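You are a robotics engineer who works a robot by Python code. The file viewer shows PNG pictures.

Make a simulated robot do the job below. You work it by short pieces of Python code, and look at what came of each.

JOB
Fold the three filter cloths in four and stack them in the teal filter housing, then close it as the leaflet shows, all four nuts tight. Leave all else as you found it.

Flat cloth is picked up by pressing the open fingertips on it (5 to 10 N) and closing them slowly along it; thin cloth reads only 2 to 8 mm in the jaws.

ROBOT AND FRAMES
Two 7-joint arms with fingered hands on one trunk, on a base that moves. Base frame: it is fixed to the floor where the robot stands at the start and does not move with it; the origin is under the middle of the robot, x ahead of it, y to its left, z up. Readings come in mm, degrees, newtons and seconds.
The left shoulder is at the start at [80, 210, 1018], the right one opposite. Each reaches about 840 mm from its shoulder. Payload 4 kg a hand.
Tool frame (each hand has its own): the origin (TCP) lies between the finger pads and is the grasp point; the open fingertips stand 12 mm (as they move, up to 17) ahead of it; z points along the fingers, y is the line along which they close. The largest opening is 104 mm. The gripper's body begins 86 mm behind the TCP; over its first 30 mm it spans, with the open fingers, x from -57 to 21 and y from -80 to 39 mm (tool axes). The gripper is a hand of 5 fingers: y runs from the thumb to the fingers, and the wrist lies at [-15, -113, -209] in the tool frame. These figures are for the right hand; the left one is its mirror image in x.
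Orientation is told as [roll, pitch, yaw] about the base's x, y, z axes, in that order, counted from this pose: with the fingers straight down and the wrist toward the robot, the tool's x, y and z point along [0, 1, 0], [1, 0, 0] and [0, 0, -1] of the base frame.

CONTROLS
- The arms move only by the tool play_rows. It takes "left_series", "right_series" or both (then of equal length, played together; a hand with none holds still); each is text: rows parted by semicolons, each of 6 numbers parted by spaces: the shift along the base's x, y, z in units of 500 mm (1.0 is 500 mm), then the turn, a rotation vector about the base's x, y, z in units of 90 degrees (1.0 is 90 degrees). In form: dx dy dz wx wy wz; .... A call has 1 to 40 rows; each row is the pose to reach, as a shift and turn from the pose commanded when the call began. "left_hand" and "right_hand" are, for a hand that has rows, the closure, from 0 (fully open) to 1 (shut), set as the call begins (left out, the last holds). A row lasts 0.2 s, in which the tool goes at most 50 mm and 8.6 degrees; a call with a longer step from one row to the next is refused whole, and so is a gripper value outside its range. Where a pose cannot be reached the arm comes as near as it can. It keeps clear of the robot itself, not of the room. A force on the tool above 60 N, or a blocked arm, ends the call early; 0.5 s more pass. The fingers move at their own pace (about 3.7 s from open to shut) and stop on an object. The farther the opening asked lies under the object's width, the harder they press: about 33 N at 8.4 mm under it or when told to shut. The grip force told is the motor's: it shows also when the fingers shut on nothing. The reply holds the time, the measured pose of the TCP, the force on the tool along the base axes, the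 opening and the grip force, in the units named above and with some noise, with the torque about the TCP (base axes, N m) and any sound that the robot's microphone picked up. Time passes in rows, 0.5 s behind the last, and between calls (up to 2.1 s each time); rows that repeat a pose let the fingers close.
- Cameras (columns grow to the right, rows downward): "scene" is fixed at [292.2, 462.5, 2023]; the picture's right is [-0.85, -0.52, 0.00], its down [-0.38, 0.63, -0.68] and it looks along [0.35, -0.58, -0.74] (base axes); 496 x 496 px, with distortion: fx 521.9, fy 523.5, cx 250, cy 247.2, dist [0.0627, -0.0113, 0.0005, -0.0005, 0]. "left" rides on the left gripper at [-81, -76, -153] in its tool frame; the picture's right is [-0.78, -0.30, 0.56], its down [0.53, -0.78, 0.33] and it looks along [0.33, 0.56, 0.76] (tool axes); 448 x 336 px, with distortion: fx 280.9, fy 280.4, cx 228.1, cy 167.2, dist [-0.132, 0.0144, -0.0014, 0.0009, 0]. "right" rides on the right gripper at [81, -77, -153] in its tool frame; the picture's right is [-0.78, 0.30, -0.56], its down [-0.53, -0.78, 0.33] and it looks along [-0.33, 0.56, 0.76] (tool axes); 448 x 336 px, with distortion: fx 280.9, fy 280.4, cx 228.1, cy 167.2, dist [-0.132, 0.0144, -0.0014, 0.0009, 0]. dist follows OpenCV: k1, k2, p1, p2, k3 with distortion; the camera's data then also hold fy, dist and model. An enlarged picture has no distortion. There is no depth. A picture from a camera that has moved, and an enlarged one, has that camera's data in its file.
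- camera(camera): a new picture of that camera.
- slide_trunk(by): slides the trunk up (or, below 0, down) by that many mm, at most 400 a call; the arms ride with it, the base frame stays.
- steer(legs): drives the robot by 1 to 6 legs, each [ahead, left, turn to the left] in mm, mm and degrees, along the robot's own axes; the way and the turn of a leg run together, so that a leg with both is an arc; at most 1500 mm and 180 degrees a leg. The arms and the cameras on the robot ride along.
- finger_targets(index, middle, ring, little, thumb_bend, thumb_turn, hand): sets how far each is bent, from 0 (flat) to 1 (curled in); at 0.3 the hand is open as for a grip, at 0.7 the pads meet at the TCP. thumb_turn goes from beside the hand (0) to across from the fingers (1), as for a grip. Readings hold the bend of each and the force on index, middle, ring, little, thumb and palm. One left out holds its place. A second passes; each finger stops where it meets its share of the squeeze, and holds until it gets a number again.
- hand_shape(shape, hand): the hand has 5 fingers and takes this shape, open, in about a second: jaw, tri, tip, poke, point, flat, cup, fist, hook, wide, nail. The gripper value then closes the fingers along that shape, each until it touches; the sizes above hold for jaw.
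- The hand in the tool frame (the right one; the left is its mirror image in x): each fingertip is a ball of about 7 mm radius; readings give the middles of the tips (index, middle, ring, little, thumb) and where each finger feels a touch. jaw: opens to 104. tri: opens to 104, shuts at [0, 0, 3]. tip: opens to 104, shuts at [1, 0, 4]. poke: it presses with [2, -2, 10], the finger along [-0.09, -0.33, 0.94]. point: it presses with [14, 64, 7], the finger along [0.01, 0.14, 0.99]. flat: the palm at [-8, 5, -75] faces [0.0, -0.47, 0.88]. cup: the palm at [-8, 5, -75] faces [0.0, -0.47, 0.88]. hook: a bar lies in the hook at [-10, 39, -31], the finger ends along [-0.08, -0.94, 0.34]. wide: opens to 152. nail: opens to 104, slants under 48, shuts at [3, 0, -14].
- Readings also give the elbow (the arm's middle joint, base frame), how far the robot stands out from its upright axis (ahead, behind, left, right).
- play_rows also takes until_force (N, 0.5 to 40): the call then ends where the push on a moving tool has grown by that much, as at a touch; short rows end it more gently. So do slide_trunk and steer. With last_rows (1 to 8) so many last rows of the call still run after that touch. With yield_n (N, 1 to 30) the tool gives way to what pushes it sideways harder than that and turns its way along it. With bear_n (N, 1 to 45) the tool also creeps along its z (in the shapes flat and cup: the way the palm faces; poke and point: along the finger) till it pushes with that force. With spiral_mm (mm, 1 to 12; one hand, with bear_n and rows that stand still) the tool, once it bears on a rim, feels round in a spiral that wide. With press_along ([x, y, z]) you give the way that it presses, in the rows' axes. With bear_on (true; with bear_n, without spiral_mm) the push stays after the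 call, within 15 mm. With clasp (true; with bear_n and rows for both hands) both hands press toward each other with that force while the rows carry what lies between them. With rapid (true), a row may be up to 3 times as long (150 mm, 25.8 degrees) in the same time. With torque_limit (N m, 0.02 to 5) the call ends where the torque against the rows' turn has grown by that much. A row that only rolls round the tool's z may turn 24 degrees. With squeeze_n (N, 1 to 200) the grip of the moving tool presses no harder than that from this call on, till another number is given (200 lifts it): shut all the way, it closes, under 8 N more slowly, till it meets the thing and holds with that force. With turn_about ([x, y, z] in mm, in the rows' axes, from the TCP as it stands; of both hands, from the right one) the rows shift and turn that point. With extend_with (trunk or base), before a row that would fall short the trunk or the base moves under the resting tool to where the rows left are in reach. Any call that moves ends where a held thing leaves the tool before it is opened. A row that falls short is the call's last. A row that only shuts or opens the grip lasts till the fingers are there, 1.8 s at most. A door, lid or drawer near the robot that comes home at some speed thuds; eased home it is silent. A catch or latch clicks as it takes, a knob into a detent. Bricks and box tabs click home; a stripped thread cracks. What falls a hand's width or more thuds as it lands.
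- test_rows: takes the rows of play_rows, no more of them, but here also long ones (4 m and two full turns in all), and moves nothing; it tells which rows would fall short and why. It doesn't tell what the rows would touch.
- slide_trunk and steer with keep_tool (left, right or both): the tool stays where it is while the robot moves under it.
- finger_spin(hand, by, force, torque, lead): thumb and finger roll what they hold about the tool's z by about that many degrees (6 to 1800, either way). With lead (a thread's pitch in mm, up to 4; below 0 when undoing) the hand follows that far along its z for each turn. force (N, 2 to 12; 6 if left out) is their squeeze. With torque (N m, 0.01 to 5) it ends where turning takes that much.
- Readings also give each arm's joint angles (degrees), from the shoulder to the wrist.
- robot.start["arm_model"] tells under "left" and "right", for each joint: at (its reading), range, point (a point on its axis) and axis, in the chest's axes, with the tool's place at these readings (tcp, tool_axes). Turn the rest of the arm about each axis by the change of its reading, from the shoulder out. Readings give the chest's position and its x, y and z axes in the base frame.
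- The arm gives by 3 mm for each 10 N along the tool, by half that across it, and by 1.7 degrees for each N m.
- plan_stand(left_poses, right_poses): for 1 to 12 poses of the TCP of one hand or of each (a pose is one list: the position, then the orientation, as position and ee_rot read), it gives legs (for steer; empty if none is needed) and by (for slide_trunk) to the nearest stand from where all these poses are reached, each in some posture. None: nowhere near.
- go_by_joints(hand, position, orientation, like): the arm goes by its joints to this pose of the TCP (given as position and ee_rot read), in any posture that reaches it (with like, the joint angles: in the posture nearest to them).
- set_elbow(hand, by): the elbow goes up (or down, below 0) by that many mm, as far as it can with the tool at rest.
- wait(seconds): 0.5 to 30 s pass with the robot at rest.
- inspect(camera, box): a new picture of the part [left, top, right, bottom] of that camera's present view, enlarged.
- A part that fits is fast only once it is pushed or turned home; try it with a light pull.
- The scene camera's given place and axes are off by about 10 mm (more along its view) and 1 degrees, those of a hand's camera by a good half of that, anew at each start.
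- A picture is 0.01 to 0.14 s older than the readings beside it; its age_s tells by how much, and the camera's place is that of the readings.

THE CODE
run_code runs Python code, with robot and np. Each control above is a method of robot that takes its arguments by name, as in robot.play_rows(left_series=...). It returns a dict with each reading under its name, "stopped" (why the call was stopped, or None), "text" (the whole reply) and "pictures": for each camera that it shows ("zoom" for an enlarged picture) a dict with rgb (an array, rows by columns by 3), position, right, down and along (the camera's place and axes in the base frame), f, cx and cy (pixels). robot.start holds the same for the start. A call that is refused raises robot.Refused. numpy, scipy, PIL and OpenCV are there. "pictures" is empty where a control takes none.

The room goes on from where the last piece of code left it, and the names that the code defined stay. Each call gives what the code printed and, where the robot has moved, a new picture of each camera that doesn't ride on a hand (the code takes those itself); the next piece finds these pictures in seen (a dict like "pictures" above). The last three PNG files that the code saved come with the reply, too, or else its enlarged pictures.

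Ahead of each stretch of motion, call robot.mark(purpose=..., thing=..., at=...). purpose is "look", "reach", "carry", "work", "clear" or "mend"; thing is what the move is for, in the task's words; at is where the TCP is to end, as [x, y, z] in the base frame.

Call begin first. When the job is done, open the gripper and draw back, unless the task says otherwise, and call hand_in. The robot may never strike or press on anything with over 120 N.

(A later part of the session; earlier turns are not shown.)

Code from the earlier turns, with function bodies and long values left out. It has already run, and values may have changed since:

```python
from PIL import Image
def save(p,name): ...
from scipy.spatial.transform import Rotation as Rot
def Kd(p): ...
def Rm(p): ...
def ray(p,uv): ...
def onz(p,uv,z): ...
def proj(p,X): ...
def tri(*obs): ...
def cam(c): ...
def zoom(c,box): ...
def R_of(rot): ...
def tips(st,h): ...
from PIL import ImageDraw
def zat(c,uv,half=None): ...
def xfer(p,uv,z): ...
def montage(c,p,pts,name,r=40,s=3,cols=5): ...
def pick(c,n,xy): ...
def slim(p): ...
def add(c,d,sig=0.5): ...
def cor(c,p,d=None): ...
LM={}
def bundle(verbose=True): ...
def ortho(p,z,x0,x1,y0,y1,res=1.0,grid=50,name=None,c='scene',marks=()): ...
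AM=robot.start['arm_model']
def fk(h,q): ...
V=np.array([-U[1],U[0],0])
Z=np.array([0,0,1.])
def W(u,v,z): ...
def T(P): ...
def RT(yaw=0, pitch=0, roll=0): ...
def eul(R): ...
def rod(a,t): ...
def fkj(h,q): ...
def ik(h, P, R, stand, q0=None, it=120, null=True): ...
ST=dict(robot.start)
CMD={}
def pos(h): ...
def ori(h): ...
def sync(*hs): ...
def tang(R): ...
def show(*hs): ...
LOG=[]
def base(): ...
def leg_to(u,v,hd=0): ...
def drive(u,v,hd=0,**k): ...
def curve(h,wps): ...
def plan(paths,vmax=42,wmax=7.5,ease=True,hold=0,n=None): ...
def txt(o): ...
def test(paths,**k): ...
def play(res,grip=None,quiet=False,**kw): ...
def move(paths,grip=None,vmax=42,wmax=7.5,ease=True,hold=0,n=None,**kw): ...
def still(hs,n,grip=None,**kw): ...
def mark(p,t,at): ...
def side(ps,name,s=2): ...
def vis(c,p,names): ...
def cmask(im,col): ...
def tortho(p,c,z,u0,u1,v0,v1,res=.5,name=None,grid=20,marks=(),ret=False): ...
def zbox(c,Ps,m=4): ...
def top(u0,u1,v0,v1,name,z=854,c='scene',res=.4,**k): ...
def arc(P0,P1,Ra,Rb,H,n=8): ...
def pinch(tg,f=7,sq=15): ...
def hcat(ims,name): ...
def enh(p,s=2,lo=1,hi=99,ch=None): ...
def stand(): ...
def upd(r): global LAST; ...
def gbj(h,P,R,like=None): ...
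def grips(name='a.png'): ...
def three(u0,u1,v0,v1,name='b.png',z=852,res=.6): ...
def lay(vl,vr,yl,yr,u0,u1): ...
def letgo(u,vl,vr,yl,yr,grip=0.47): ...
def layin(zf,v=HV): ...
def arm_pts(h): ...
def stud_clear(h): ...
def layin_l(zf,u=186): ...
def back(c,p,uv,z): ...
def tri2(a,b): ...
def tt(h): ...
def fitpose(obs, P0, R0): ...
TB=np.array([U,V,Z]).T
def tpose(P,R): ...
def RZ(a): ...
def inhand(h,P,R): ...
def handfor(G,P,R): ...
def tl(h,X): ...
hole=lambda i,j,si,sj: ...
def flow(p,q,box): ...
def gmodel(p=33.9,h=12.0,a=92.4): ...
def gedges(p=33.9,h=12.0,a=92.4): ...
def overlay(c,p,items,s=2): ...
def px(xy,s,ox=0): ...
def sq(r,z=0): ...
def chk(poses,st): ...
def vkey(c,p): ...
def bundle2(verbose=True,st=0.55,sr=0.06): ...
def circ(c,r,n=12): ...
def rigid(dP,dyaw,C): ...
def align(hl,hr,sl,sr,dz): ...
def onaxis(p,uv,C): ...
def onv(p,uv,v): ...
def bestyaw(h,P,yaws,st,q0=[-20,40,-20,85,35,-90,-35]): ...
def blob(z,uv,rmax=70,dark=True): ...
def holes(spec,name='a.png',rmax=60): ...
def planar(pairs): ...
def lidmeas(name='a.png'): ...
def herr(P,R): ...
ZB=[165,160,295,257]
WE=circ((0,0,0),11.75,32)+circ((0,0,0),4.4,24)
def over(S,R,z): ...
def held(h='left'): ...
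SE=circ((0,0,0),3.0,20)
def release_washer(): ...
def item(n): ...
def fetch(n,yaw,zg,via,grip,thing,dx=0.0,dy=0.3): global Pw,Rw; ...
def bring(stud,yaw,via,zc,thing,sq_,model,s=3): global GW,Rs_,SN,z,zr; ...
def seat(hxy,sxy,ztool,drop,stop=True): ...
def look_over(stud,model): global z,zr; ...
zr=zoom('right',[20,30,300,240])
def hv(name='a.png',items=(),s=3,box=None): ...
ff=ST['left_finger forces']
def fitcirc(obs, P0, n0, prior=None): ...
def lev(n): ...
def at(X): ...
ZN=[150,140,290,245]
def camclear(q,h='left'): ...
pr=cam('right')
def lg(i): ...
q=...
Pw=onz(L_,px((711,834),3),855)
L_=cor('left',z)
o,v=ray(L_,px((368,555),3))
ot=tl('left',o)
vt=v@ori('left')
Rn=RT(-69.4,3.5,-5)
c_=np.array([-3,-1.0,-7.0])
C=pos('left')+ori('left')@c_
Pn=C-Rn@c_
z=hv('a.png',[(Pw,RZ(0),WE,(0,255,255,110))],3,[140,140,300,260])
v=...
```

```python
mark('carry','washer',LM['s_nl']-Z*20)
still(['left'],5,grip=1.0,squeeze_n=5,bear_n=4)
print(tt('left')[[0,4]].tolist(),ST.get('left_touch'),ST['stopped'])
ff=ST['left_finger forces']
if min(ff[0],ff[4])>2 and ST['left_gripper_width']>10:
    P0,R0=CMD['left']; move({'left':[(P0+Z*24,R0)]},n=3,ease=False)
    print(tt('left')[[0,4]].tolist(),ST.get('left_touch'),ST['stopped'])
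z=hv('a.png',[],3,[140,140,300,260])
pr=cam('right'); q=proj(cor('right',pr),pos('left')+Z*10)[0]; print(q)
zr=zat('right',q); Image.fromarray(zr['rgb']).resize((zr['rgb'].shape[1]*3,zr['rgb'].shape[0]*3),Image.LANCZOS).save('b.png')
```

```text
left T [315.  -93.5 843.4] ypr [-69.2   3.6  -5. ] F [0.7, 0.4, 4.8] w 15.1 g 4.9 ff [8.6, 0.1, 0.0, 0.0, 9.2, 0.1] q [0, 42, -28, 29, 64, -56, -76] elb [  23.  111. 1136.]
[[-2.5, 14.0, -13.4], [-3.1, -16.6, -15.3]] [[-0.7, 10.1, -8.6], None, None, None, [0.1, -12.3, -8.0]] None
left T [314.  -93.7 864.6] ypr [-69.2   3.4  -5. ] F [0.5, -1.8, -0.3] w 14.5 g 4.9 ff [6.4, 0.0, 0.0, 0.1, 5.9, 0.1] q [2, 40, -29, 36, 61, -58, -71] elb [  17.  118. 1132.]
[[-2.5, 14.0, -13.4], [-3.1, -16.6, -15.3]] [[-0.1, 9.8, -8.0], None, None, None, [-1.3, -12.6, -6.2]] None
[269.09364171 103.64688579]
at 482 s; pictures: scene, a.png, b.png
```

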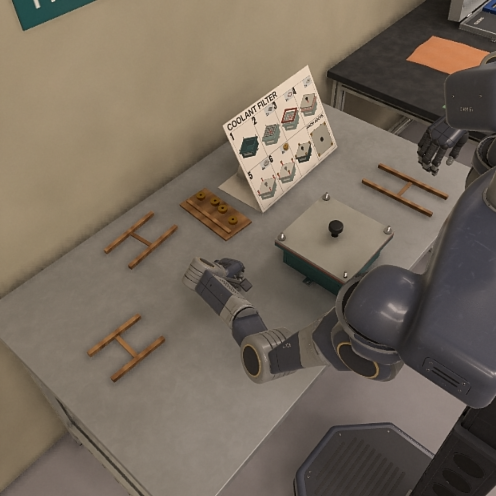

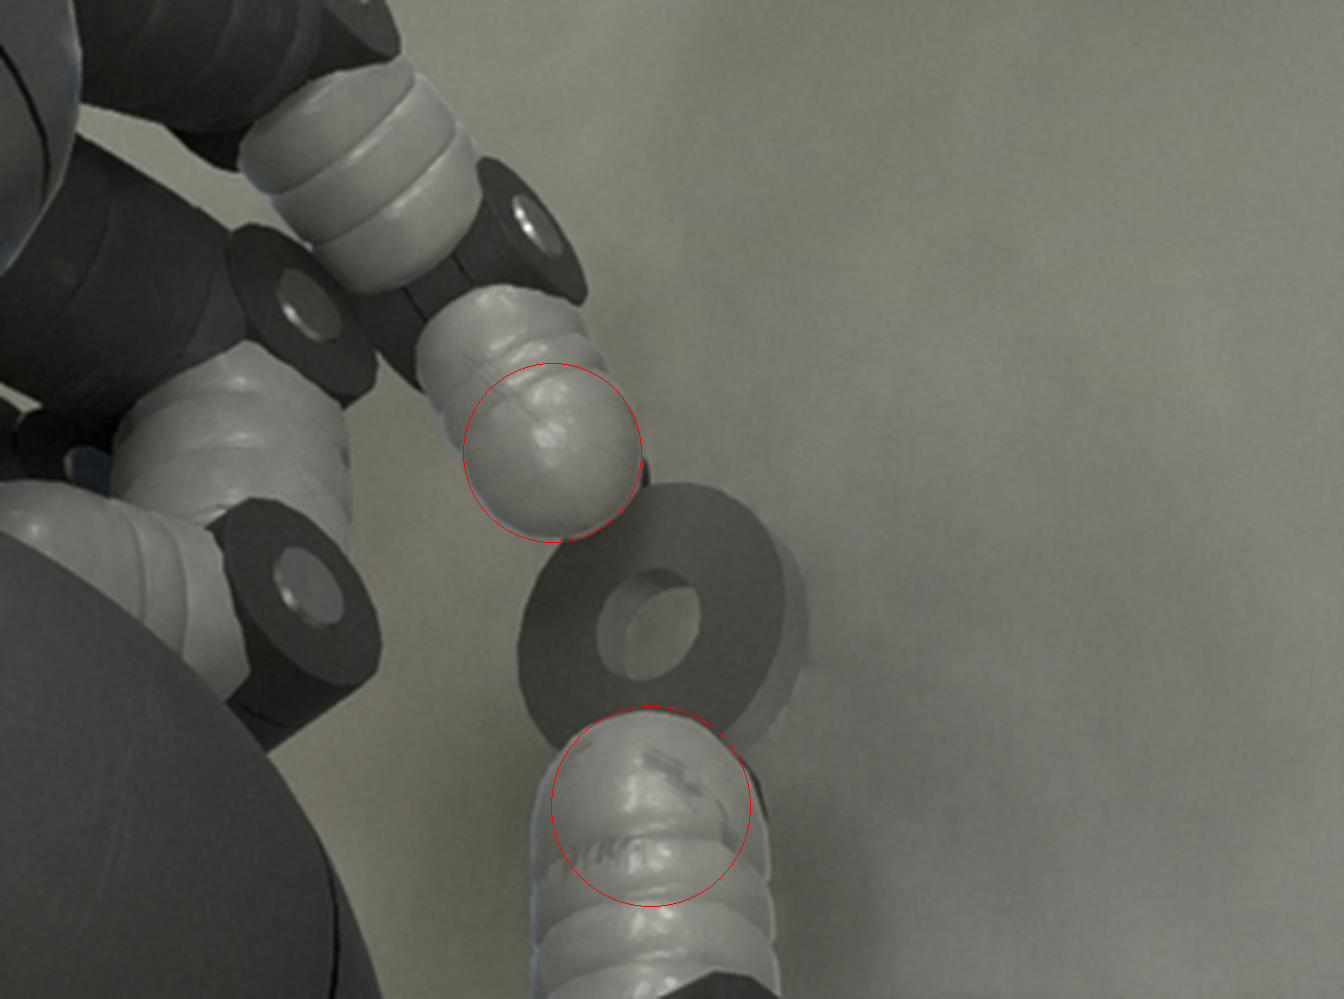

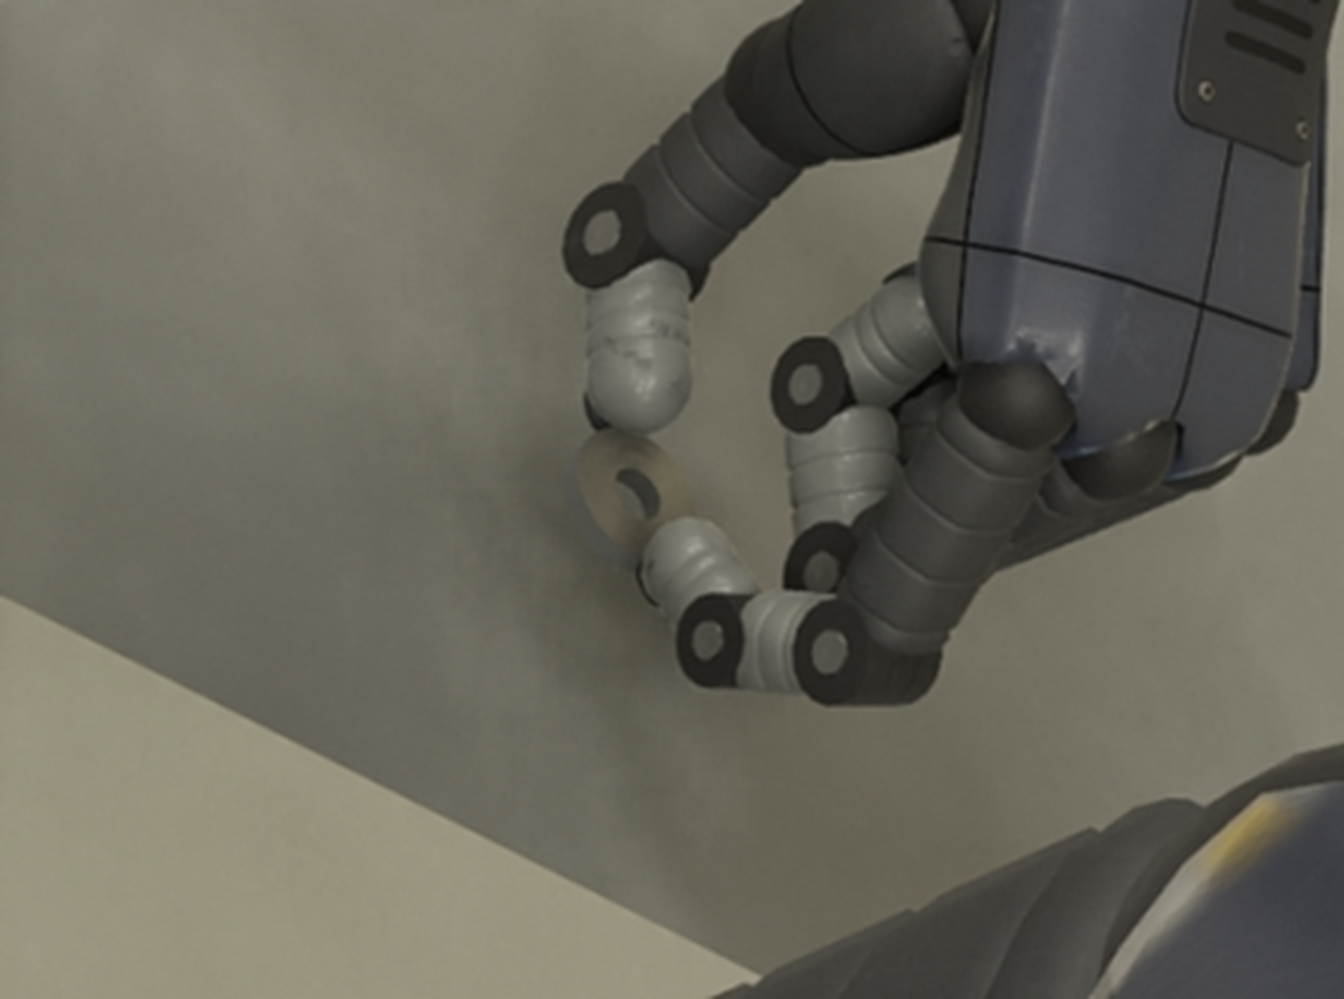

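```python
print([ (np.round(np.linalg.norm(a[:2]),1)) for a,b in WE[::8]])
L_=cor('left',z); 
Ro=max(np.linalg.norm(a[:2]) for a,b in WE); Ri=min(np.linalg.norm(a[:2]) for a,b in WE)
ob=[(L_,px(p,3),Ro,0) for p in [(690,483),(745,503),(779,570),(783,620),(769,672),(745,714),(518,645),(529,592),(560,546),(525,700),(545,738)]]
ob+=[(L_,px(p,3),Ri,0) for p in [(657,569),(701,607),(690,648),(640,680),(597,632),(615,587)]]
ob+=[(L_,px(p,3),Ro,4) for p in [(807,610),(795,680),(795,545)]]
P_,n_,res=fitcirc(ob,pos('left')+ori('left')@np.array([-4,-1.5,-10]),Z.copy())
print(tl('left',P_),(n_@ori('left')).round(3),(TB.T@n_).round(3),res)
def Rn_(n):
    x=np.cross(V,n); x/=np.linalg.norm(x); return np.column_stack([x,np.cross(n,x),n])
overlay('left',z,[(P_,Rn_(n_),WE,(0,255,255,140))],3).save('a.png')
overlay('right',zr,[(P_,Rn_(n_),WE,(0,255,255,140))],3).save('b.png')
show('left'); print(ST.get('left_touch'))
```

```text
[np.float64(11.8), np.float64(11.8), np.float64(11.8), np.float64(11.8), np.float64(4.4), np.float64(4.4), np.float64(4.4)]
[-3.1 -0.5 -8.2] [-0.135  0.068 -0.989] [-0.042 -0.025  0.999] [-0.22  0.06 -0.24 -0.05  0.01  0.12  0.04  0.16 -0.28 -0.04 -0.04 -0.02
  0.26  0.11  0.01  0.15  0.26 -0.13 -0.13  0.42]
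left T [314.  -93.7 864.6] ypr [-69.2   3.4  -5. ] F [0.5, -1.8, -0.3] w 14.5 g 4.9 ff [6.4, 0.0, 0.0, 0.1, 5.9, 0.1] q [2, 40, -29, 36, 61, -58, -71] elb [  17.  118. 1132.]
[[-0.1, 9.8, -8.0], None, None, None, [-1.3, -12.6, -6.2]]
at 482 s; pictures: a.png, b.png
```

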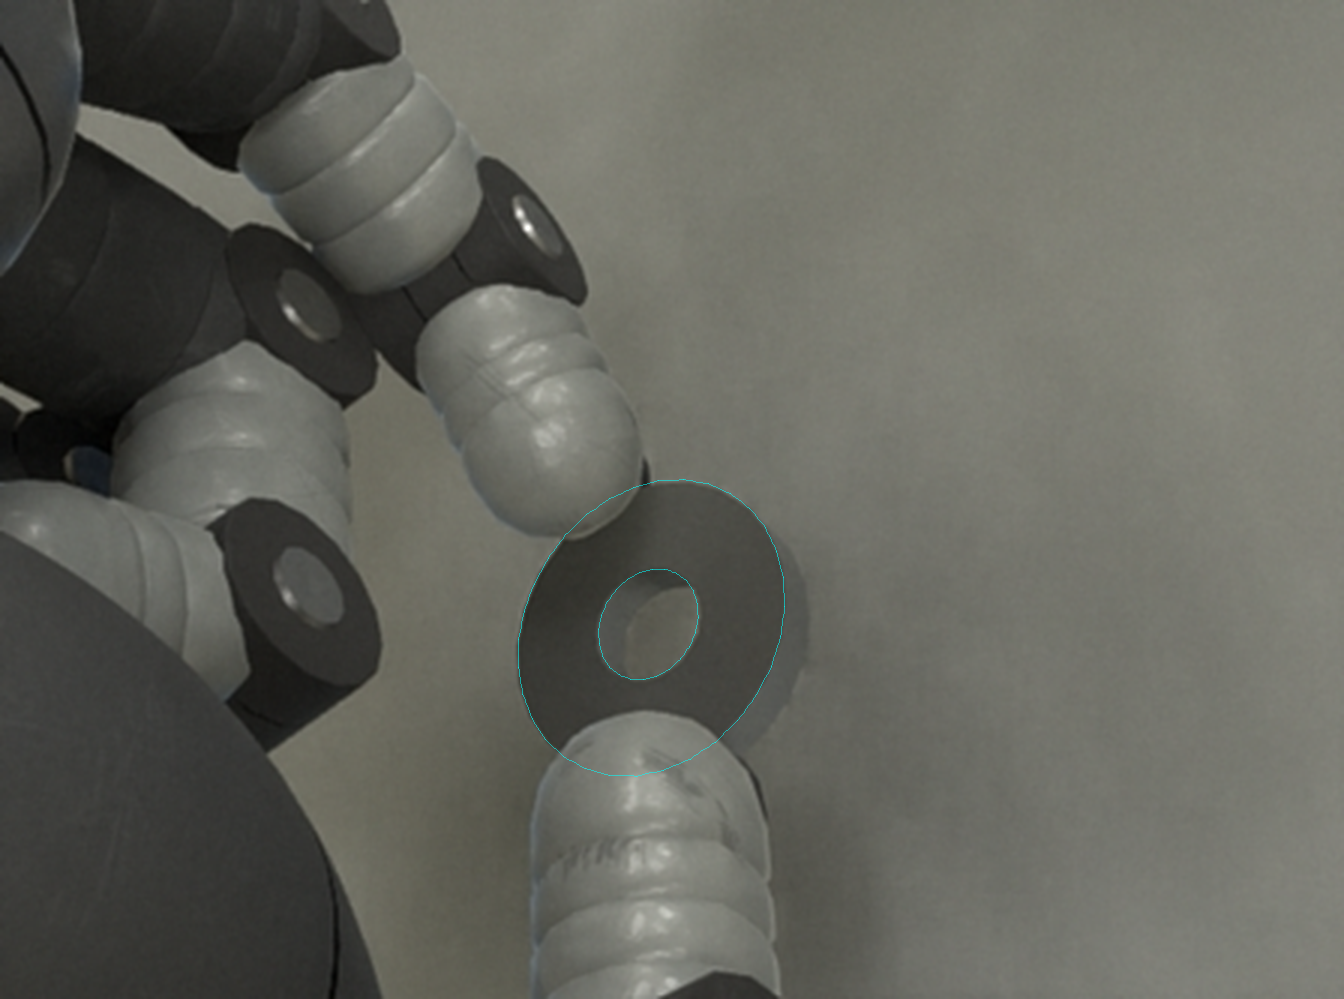

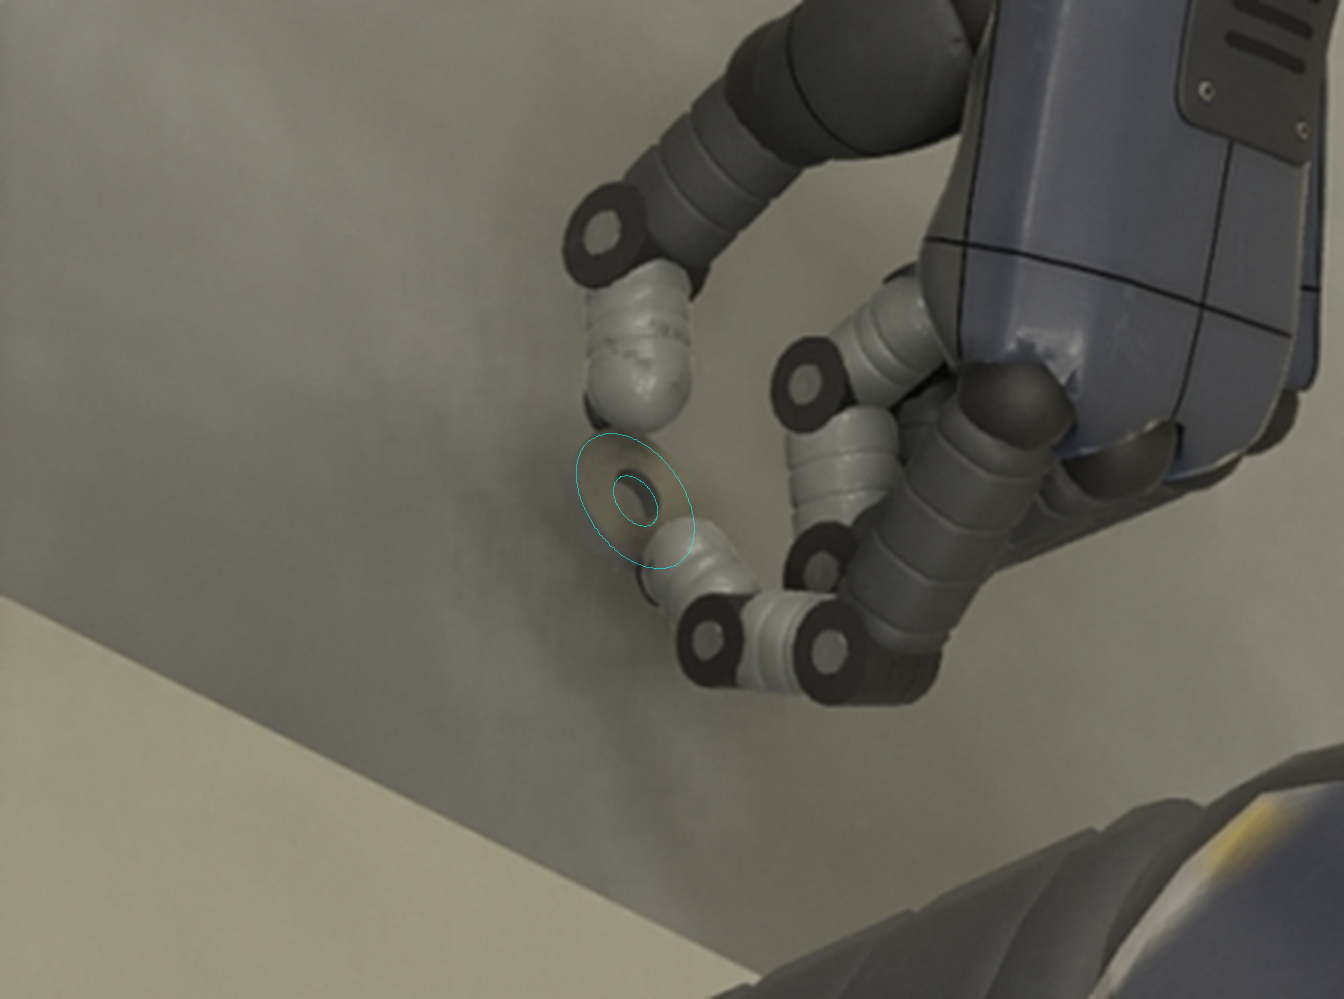

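```python
GW=(np.array([-3.4,-0.9,-8.8]),ori('left').T@Rn_(n_)); z0=z
sync('left'); P0,R0=CMD['left']; Rc_=RT(-69.4,4,-6.5)
move({'left':[(W(250,-112,868),None),(W(185,-140,880),Rc_)]},vmax=24,hold=1)
print(tt('left')[[0,4]].tolist(),ST.get('left_touch'),ST['stopped'])
z=hv('a.png',[(pos('left')+ori('left')@np.array([-3.1,-0.5,-8.2]),ori('left')@GW[1],WE,(0,255,255,140))],3,[140,140,300,260])
```

```text
left T [ 184.9 -140.1  880.2] ypr [-69.8   4.1  -6.5] F [1.9, -0.3, -0.5] w 14.5 g 6.2 ff [6.4, 0.0, 0.0, 0.0, 5.9, 0.1] q [8, 16, -34, 72, 46, -64, -54] elb [ -97.  120. 1079.]
[[-2.5, 14.0, -13.4], [-3.1, -16.6, -15.3]] [[-0.8, 8.4, -7.5], None, None, None, [-1.6, -12.4, -7.1]] None
at 484 s; pictures: scene, a.png
```

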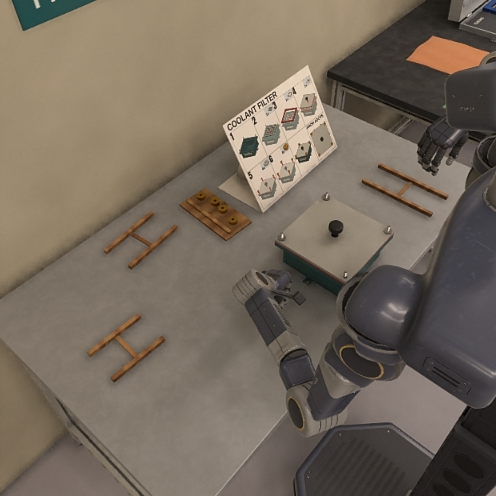

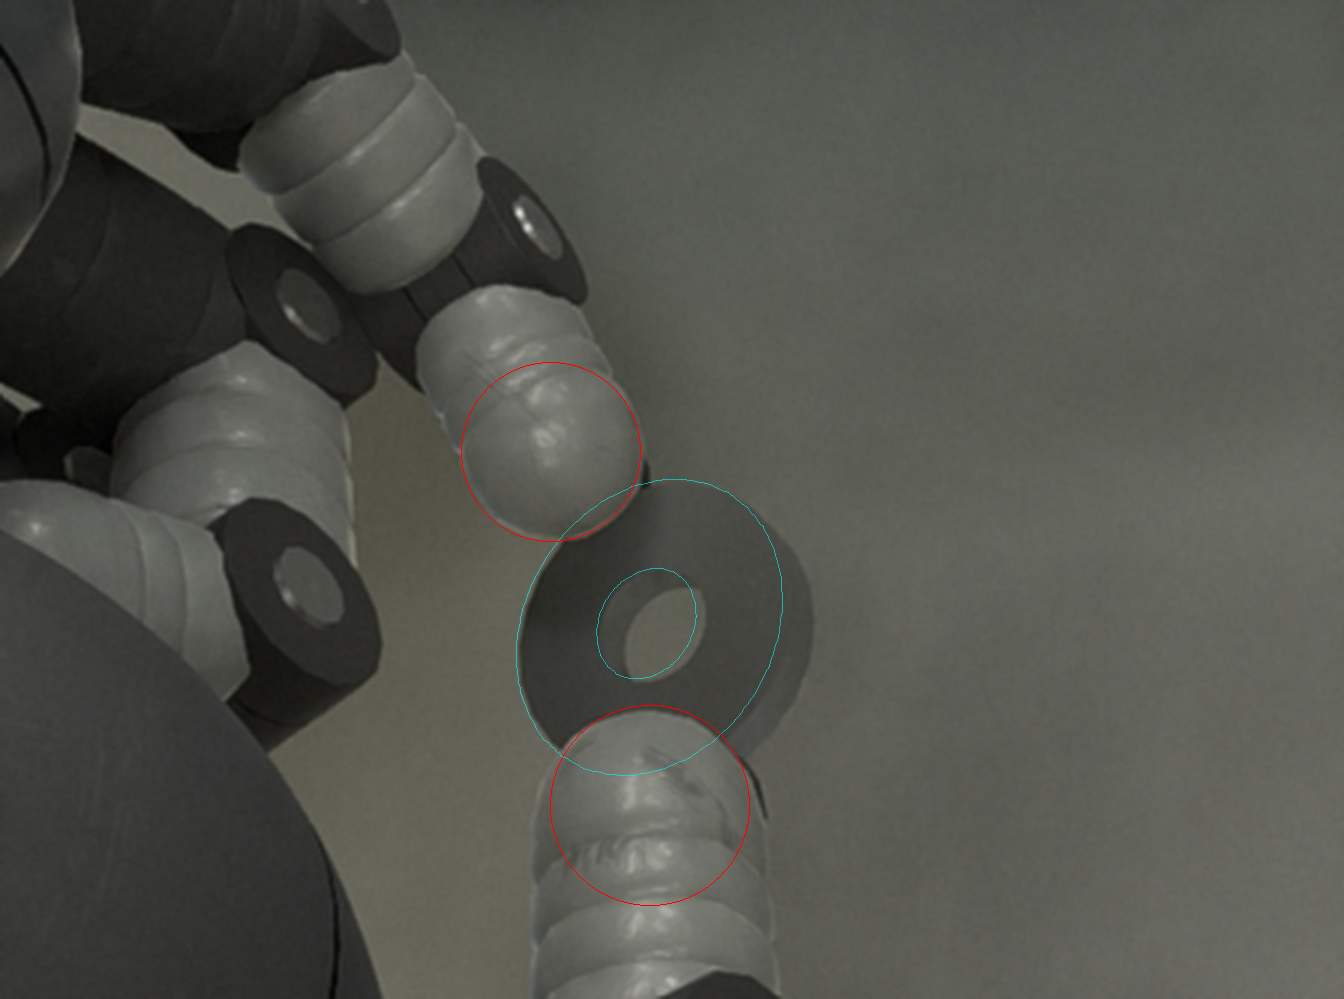

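```python
def big(z,s=3): return np.array(Image.fromarray(z['rgb']).resize((z['rgb'].shape[1]*s,z['rgb'].shape[0]*s),Image.LANCZOS)).astype(float)
z1=zoom('left',[140,140,300,260])
def norm(a): 
    a=a[400:860,440:880]; g=a.mean(2); lo,hi=np.percentile(g,1),np.percentile(g,75); return Image.fromarray(np.clip((a-lo)/(hi-lo)*230,0,255).astype('uint8')).resize((880,920),Image.LANCZOS)
ims=[norm(big(q)) for q in (z0,z1)]
for im in ims:
    d=ImageDraw.Draw(im,'RGBA')
    for k in range(0,920,80): d.line([(k,0),(k,920)],fill=(255,255,0,70)); d.line([(0,k),(880,k)],fill=(255,255,0,70))
hcat(ims,'a.png')
pr=cam('right'); q=proj(cor('right',pr),pos('left')+Z*10)[0]; print(q)
zr=zat('right',q); overlay('right',zr,[(pos('left')+ori('left')@np.array([-3.1,-0.5,-8.2]),ori('left')@GW[1],WE,(0,255,255,140))],3).save('b.png')
import re
for i in range(184,len(LOG)): print(i,re.findall(r'time[^\n]*',LOG[i]['text'])[:1],LOG[i].get('left_touch'),LOG[i]['left_gripper_width'])
```

```text
[231.79610835  92.1659754 ]
184 ['time_s: 452.5'] None 34.4
185 ['time_s: 453.2'] None 34.4
186 ['time_s: 454.6'] [[-4.8, 21.1, -6.9], None, None, None, None] 34.6
187 ['time_s: 456.7'] [[-0.8, 9.9, -8.4], None, None, None, [-1.9, -11.8, -9.3]] 16.1
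188 ['time_s: 458.2'] [[1.4, 10.2, -8.3], None, None, None, [1.5, -11.9, -6.2]] 15.4
189 ['time_s: 459.2'] [[1.0, 10.4, -7.3], None, None, None, [0.7, -10.9, -7.1]] 15.4
190 ['time_s: 461.7'] None 4.5
191 ['time_s: 464.8'] None 0.0
192 ['time_s: 470.1'] None 0.0
193 ['time_s: 472.6'] None 34.8
194 ['time_s: 474.9'] None 34.8
195 ['time_s: 476.0'] None 34.8
196 ['time_s: 477.3'] [[-6.5, 19.8, -6.5], None, None, None, None] 34.2
197 ['time_s: 478.8'] [None, None, None, None, [3.1, -26.8, -7.0]] 34.9
198 ['time_s: 481.1'] [[-0.7, 10.1, -8.6], None, None, None, [0.1, -12.3, -8.0]] 15.1
199 ['time_s: 482.1'] [[-0.1, 9.8, -8.0], None, None, None, [-1.3, -12.6, -6.2]] 14.5
200 ['time_s: 484.4'] [[-0.8, 8.4, -7.5], None, None, None, [-1.6, -12.4, -7.1]] 14.5
at 484 s; pictures: a.png, b.png
```

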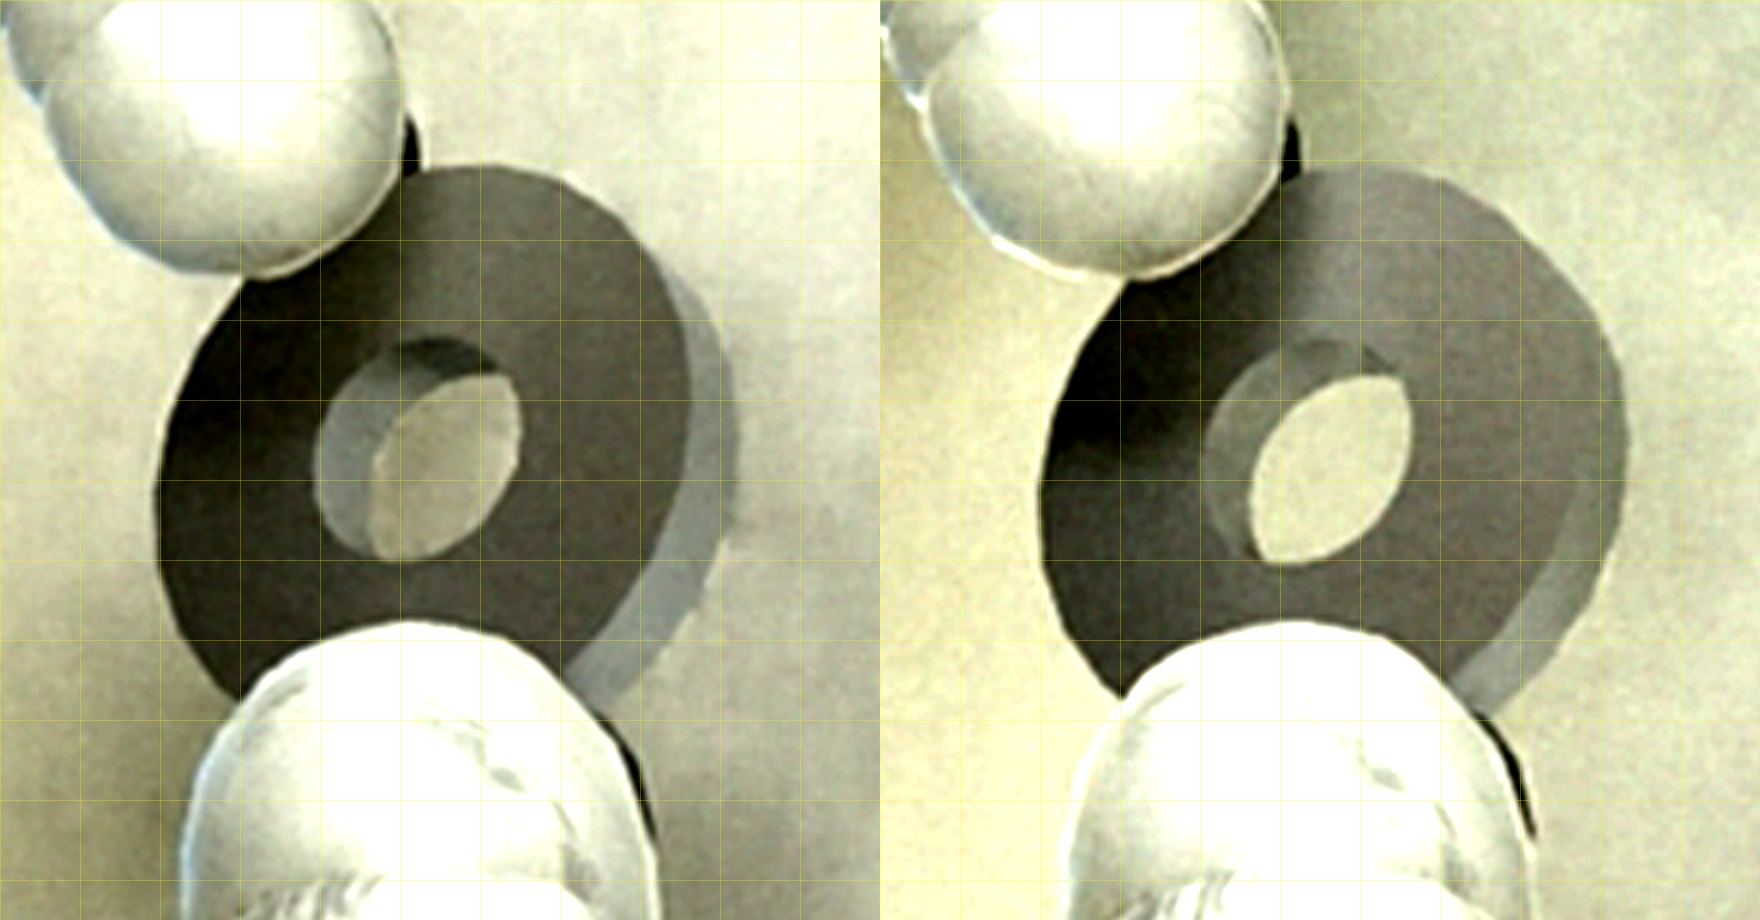

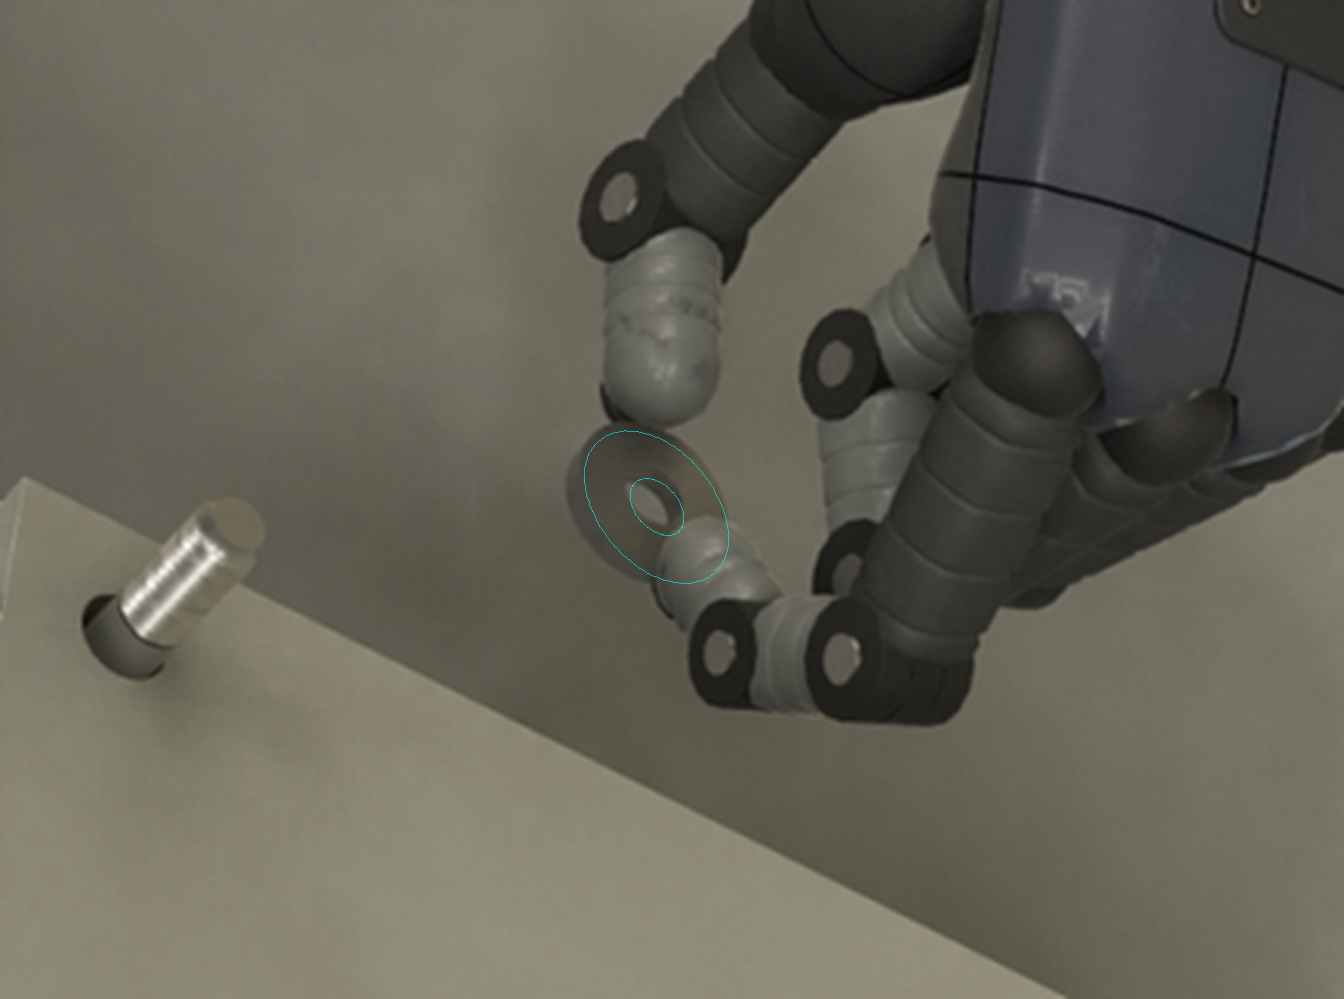

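```python
upd(robot.wait(seconds=2.0)); show('left'); print(ST.get('left_touch'),ST['stopped'])
z2=zoom('left',[140,140,300,260])
ims=[norm(big(q)) for q in (z1,z2)]
for im in ims:
    d=ImageDraw.Draw(im,'RGBA')
    for k in range(0,920,80): d.line([(k,0),(k,920)],fill=(255,255,0,70)); d.line([(0,k),(880,k)],fill=(255,255,0,70))
hcat(ims,'a.png')
```

```text
left T [ 185.1 -140.2  880.2] ypr [-69.8   4.1  -6.5] F [1.9, -0.3, -0.5] w 14.5 g 4.7 ff [6.5, 0.0, 0.0, 0.1, 5.9, 0.0] q [8, 16, -34, 72, 46, -64, -54] elb [ -97.  120. 1079.]
[[-1.0, 9.0, -7.0], None, None, None, [-0.9, -11.8, -6.2]] None
at 486 s; pictures: scene, a.png
```

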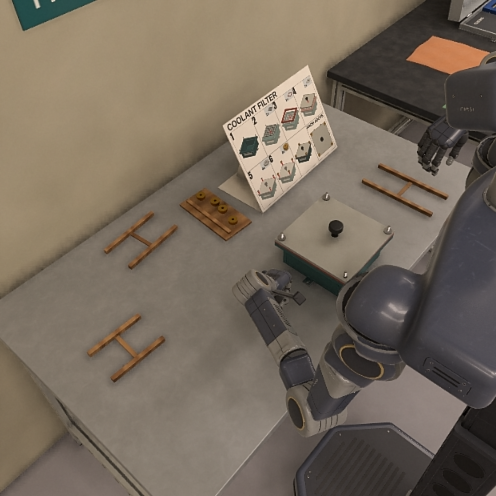

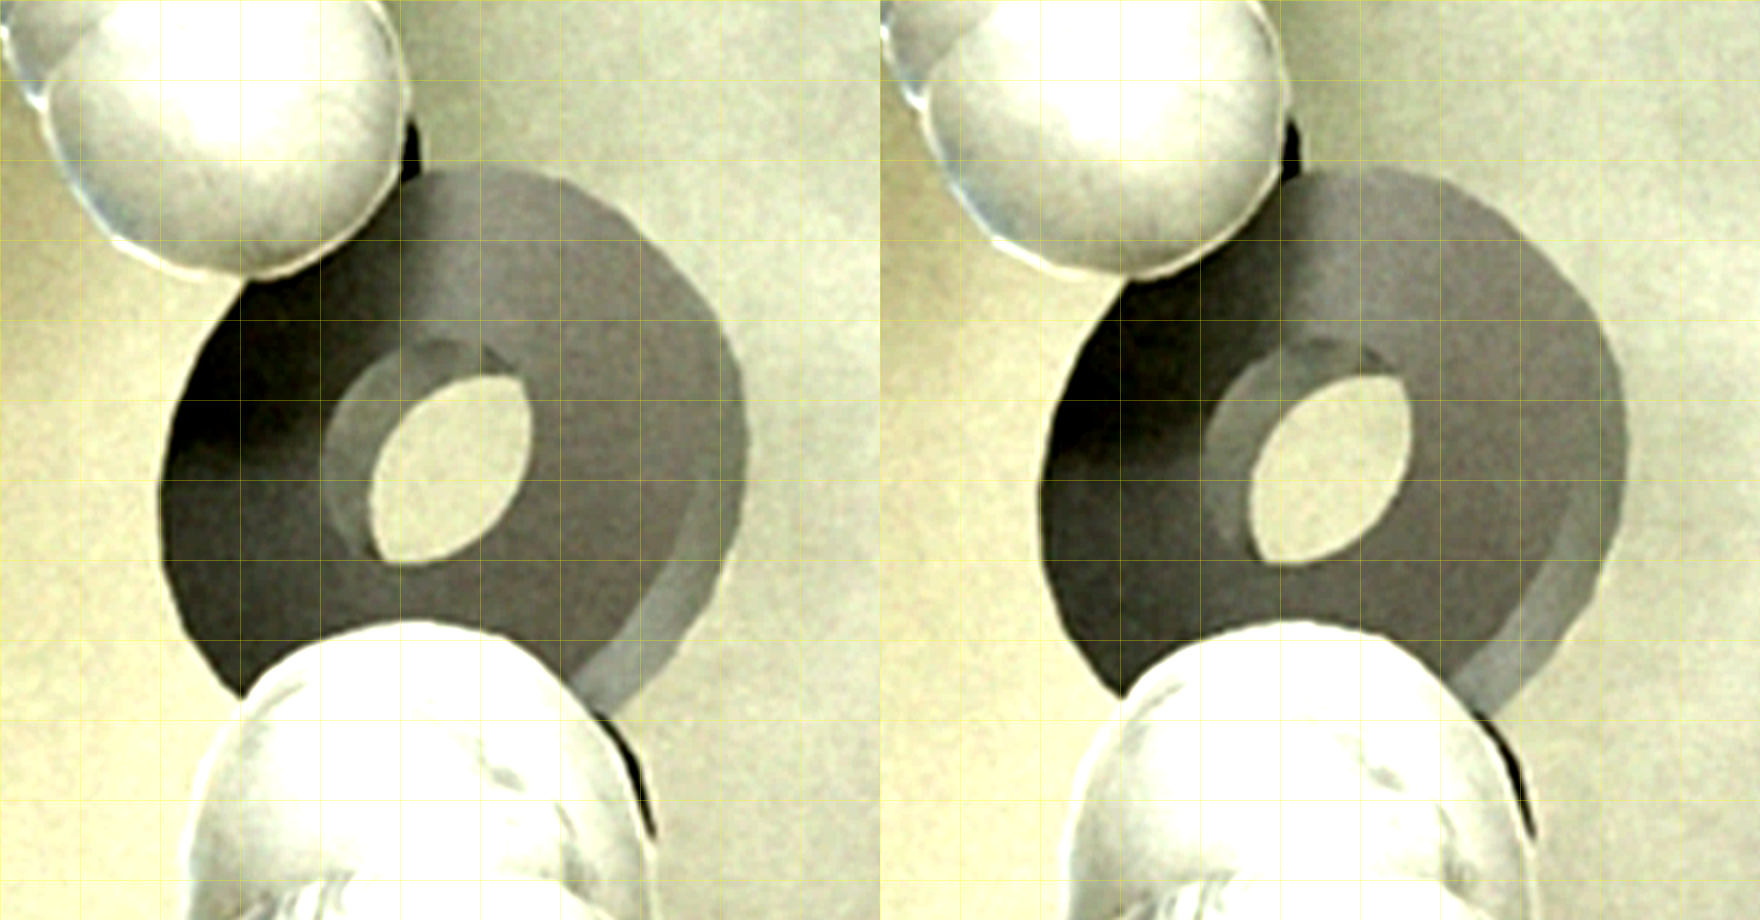

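```python
L_=cor('left',z2)
def p6(p): return px((440+(p[0]-880+.5)/2-.5,400+(p[1]+.5)/2-.5),3)
ob=[(L_,p6(p),Ro,0) for p in [(1380,167),(1440,178),(1500,212),(1572,500),(1525,595),(1455,670),(1039,490),(1050,410),(1080,345),(1120,290),(1050,600),(1085,665)]]
ob+=[(L_,p6(p),Ri,0) for p in [(1330,339),(1412,430),(1390,500),(1290,563),(1203,470),(1235,385),(1340,548)]]
ob+=[(L_,p6(p),Ro,4) for p in [(1629,440),(1610,565),(1560,660),(1612,350)]]
ob+=[(L_,p6(p),Ri,4) for p in [(1250,495),(1280,420),(1360,377)]]
P_,n_,res=fitcirc(ob,pos('left')+ori('left')@np.array([-4,-1.5,-10]),Z.copy(),prior=lambda P,n:[(tl('left',P)[2]+8.8)/0.5])
print(tl('left',P_),(n_@ori('left')).round(3),(TB.T@n_).round(3),res)
GW=((P_-pos('left'))@ori('left'),ori('left').T@Rn_(n_))
ax=np.cross(n_,Z); Rl=Rot.from_rotvec(ax).as_matrix()@ori('left'); print('level',tang(Rl))
Rs_=Rl; Pt=over(LM['s_nl'],Rs_,993)
pp={'left':[(W(150,-160,945),None),(W(105,-215,990),Rs_),(Pt,Rs_)]}
test(pp,vmax=15)
q=ST['left_joint angles']
for P in [W(185,-140,880),W(150,-160,945),W(105,-215,990),Pt]:
    q,e,m,el=ik('left',P,Rs_,stand(),q,null=False); print(q,e,m,el,camclear(q)[0])
print(AM['left']['range'])
```

```text
[-3.6 -1.  -8.1] [-0.202  0.072 -0.977] [-0.084 -0.032  0.996] [-0.07 -0.02 -0.06 -0.08 -0.15 -0.25 -0.12  0.11  0.05 -0.05 -0.02 -0.06
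  0.07  0.08  0.04  0.1   0.01  0.06  0.06 -0.03  0.17  0.34 -0.07  0.01
  0.11  0.05  0.21]
level [-69.4273162    4.14265124 -11.68210371]
16 rows: every row is in reach
left fingertips at the last pose, as now bent (base frame): [[548.0, -373.0, 1008.0], [564.0, -349.0, 1047.0], [581.0, -344.0, 1051.0], [594.0, -340.0, 1053.0], [543.0, -342.0, 1007.0]]
[  7.  19. -33.  68.  50. -66. -53.] 0.0 49 [ -81.  121. 1083.] [108, 277]
[  7.  15. -35.  85.  44. -74. -41.] 0.0 41 [-101.  119. 1078.] [108, 277]
[ -0.  16. -39.  94.  38. -74. -25.] 0.0 41 [ -97.  112. 1078.] [115, 295]
[ -8.  19. -42.  92.  35. -70. -15.] 0.0 45 [ -78.  102. 1083.] [117, 316]
[[-107.0, 107.0], [-66.0, 124.0], [-147.0, 147.0], [2.0, 147.0], [-164.0, 164.0], [-115.0, 115.0], [-172.0, 172.0]]
at 486 s; pictures: scene
```

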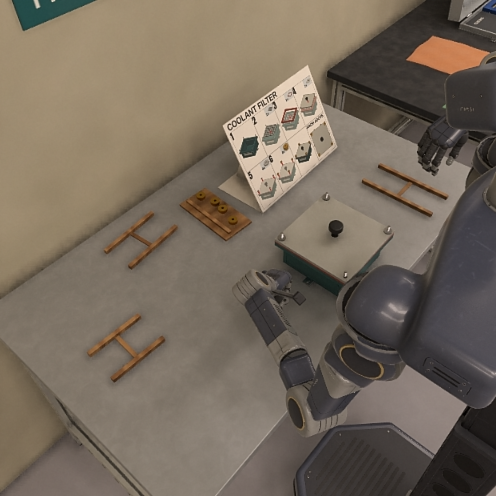

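```python
sync('left')
move(pp,vmax=13,hold=1); print(ST['stopped'])
SN='s_nl'
print(tt('left')[[0,4]].tolist(),ST.get('left_touch'))
z=hv('a.png',[held()+(WE,(0,255,255,110)),(LM[SN],RZ(0),SE,(255,0,255,140))],3,[150,150,300,262])
pr=cam('right'); q=proj(cor('right',pr),(held()[0]+LM[SN])/2)[0]; print('right px',q.round())
zr=zat('right',q); overlay('right',zr,[held()+(WE,(0,255,255,110)),(LM[SN],RZ(0),SE,(255,0,255,140))],3).save('b.png')
```

```text
left T [  86.4 -261.   992.8] ypr [-69.3   4.1 -11.6] F [1.6, 0.4, -1.1] w 13.9 g 4.6 ff [5.7, 0.0, 0.0, 0.0, 5.4, 0.1] q [-9, 18, -40, 93, 35, -70, -16] elb [ -83.  101. 1082.]
None
[[-2.5, 14.0, -13.4], [-2.6, -17.5, -14.7]] [[-0.3, 8.9, -7.3], None, None, None, [0.5, -12.2, -6.8]]
right px [211.  89.]
at 490 s; pictures: scene, a.png, b.png
```

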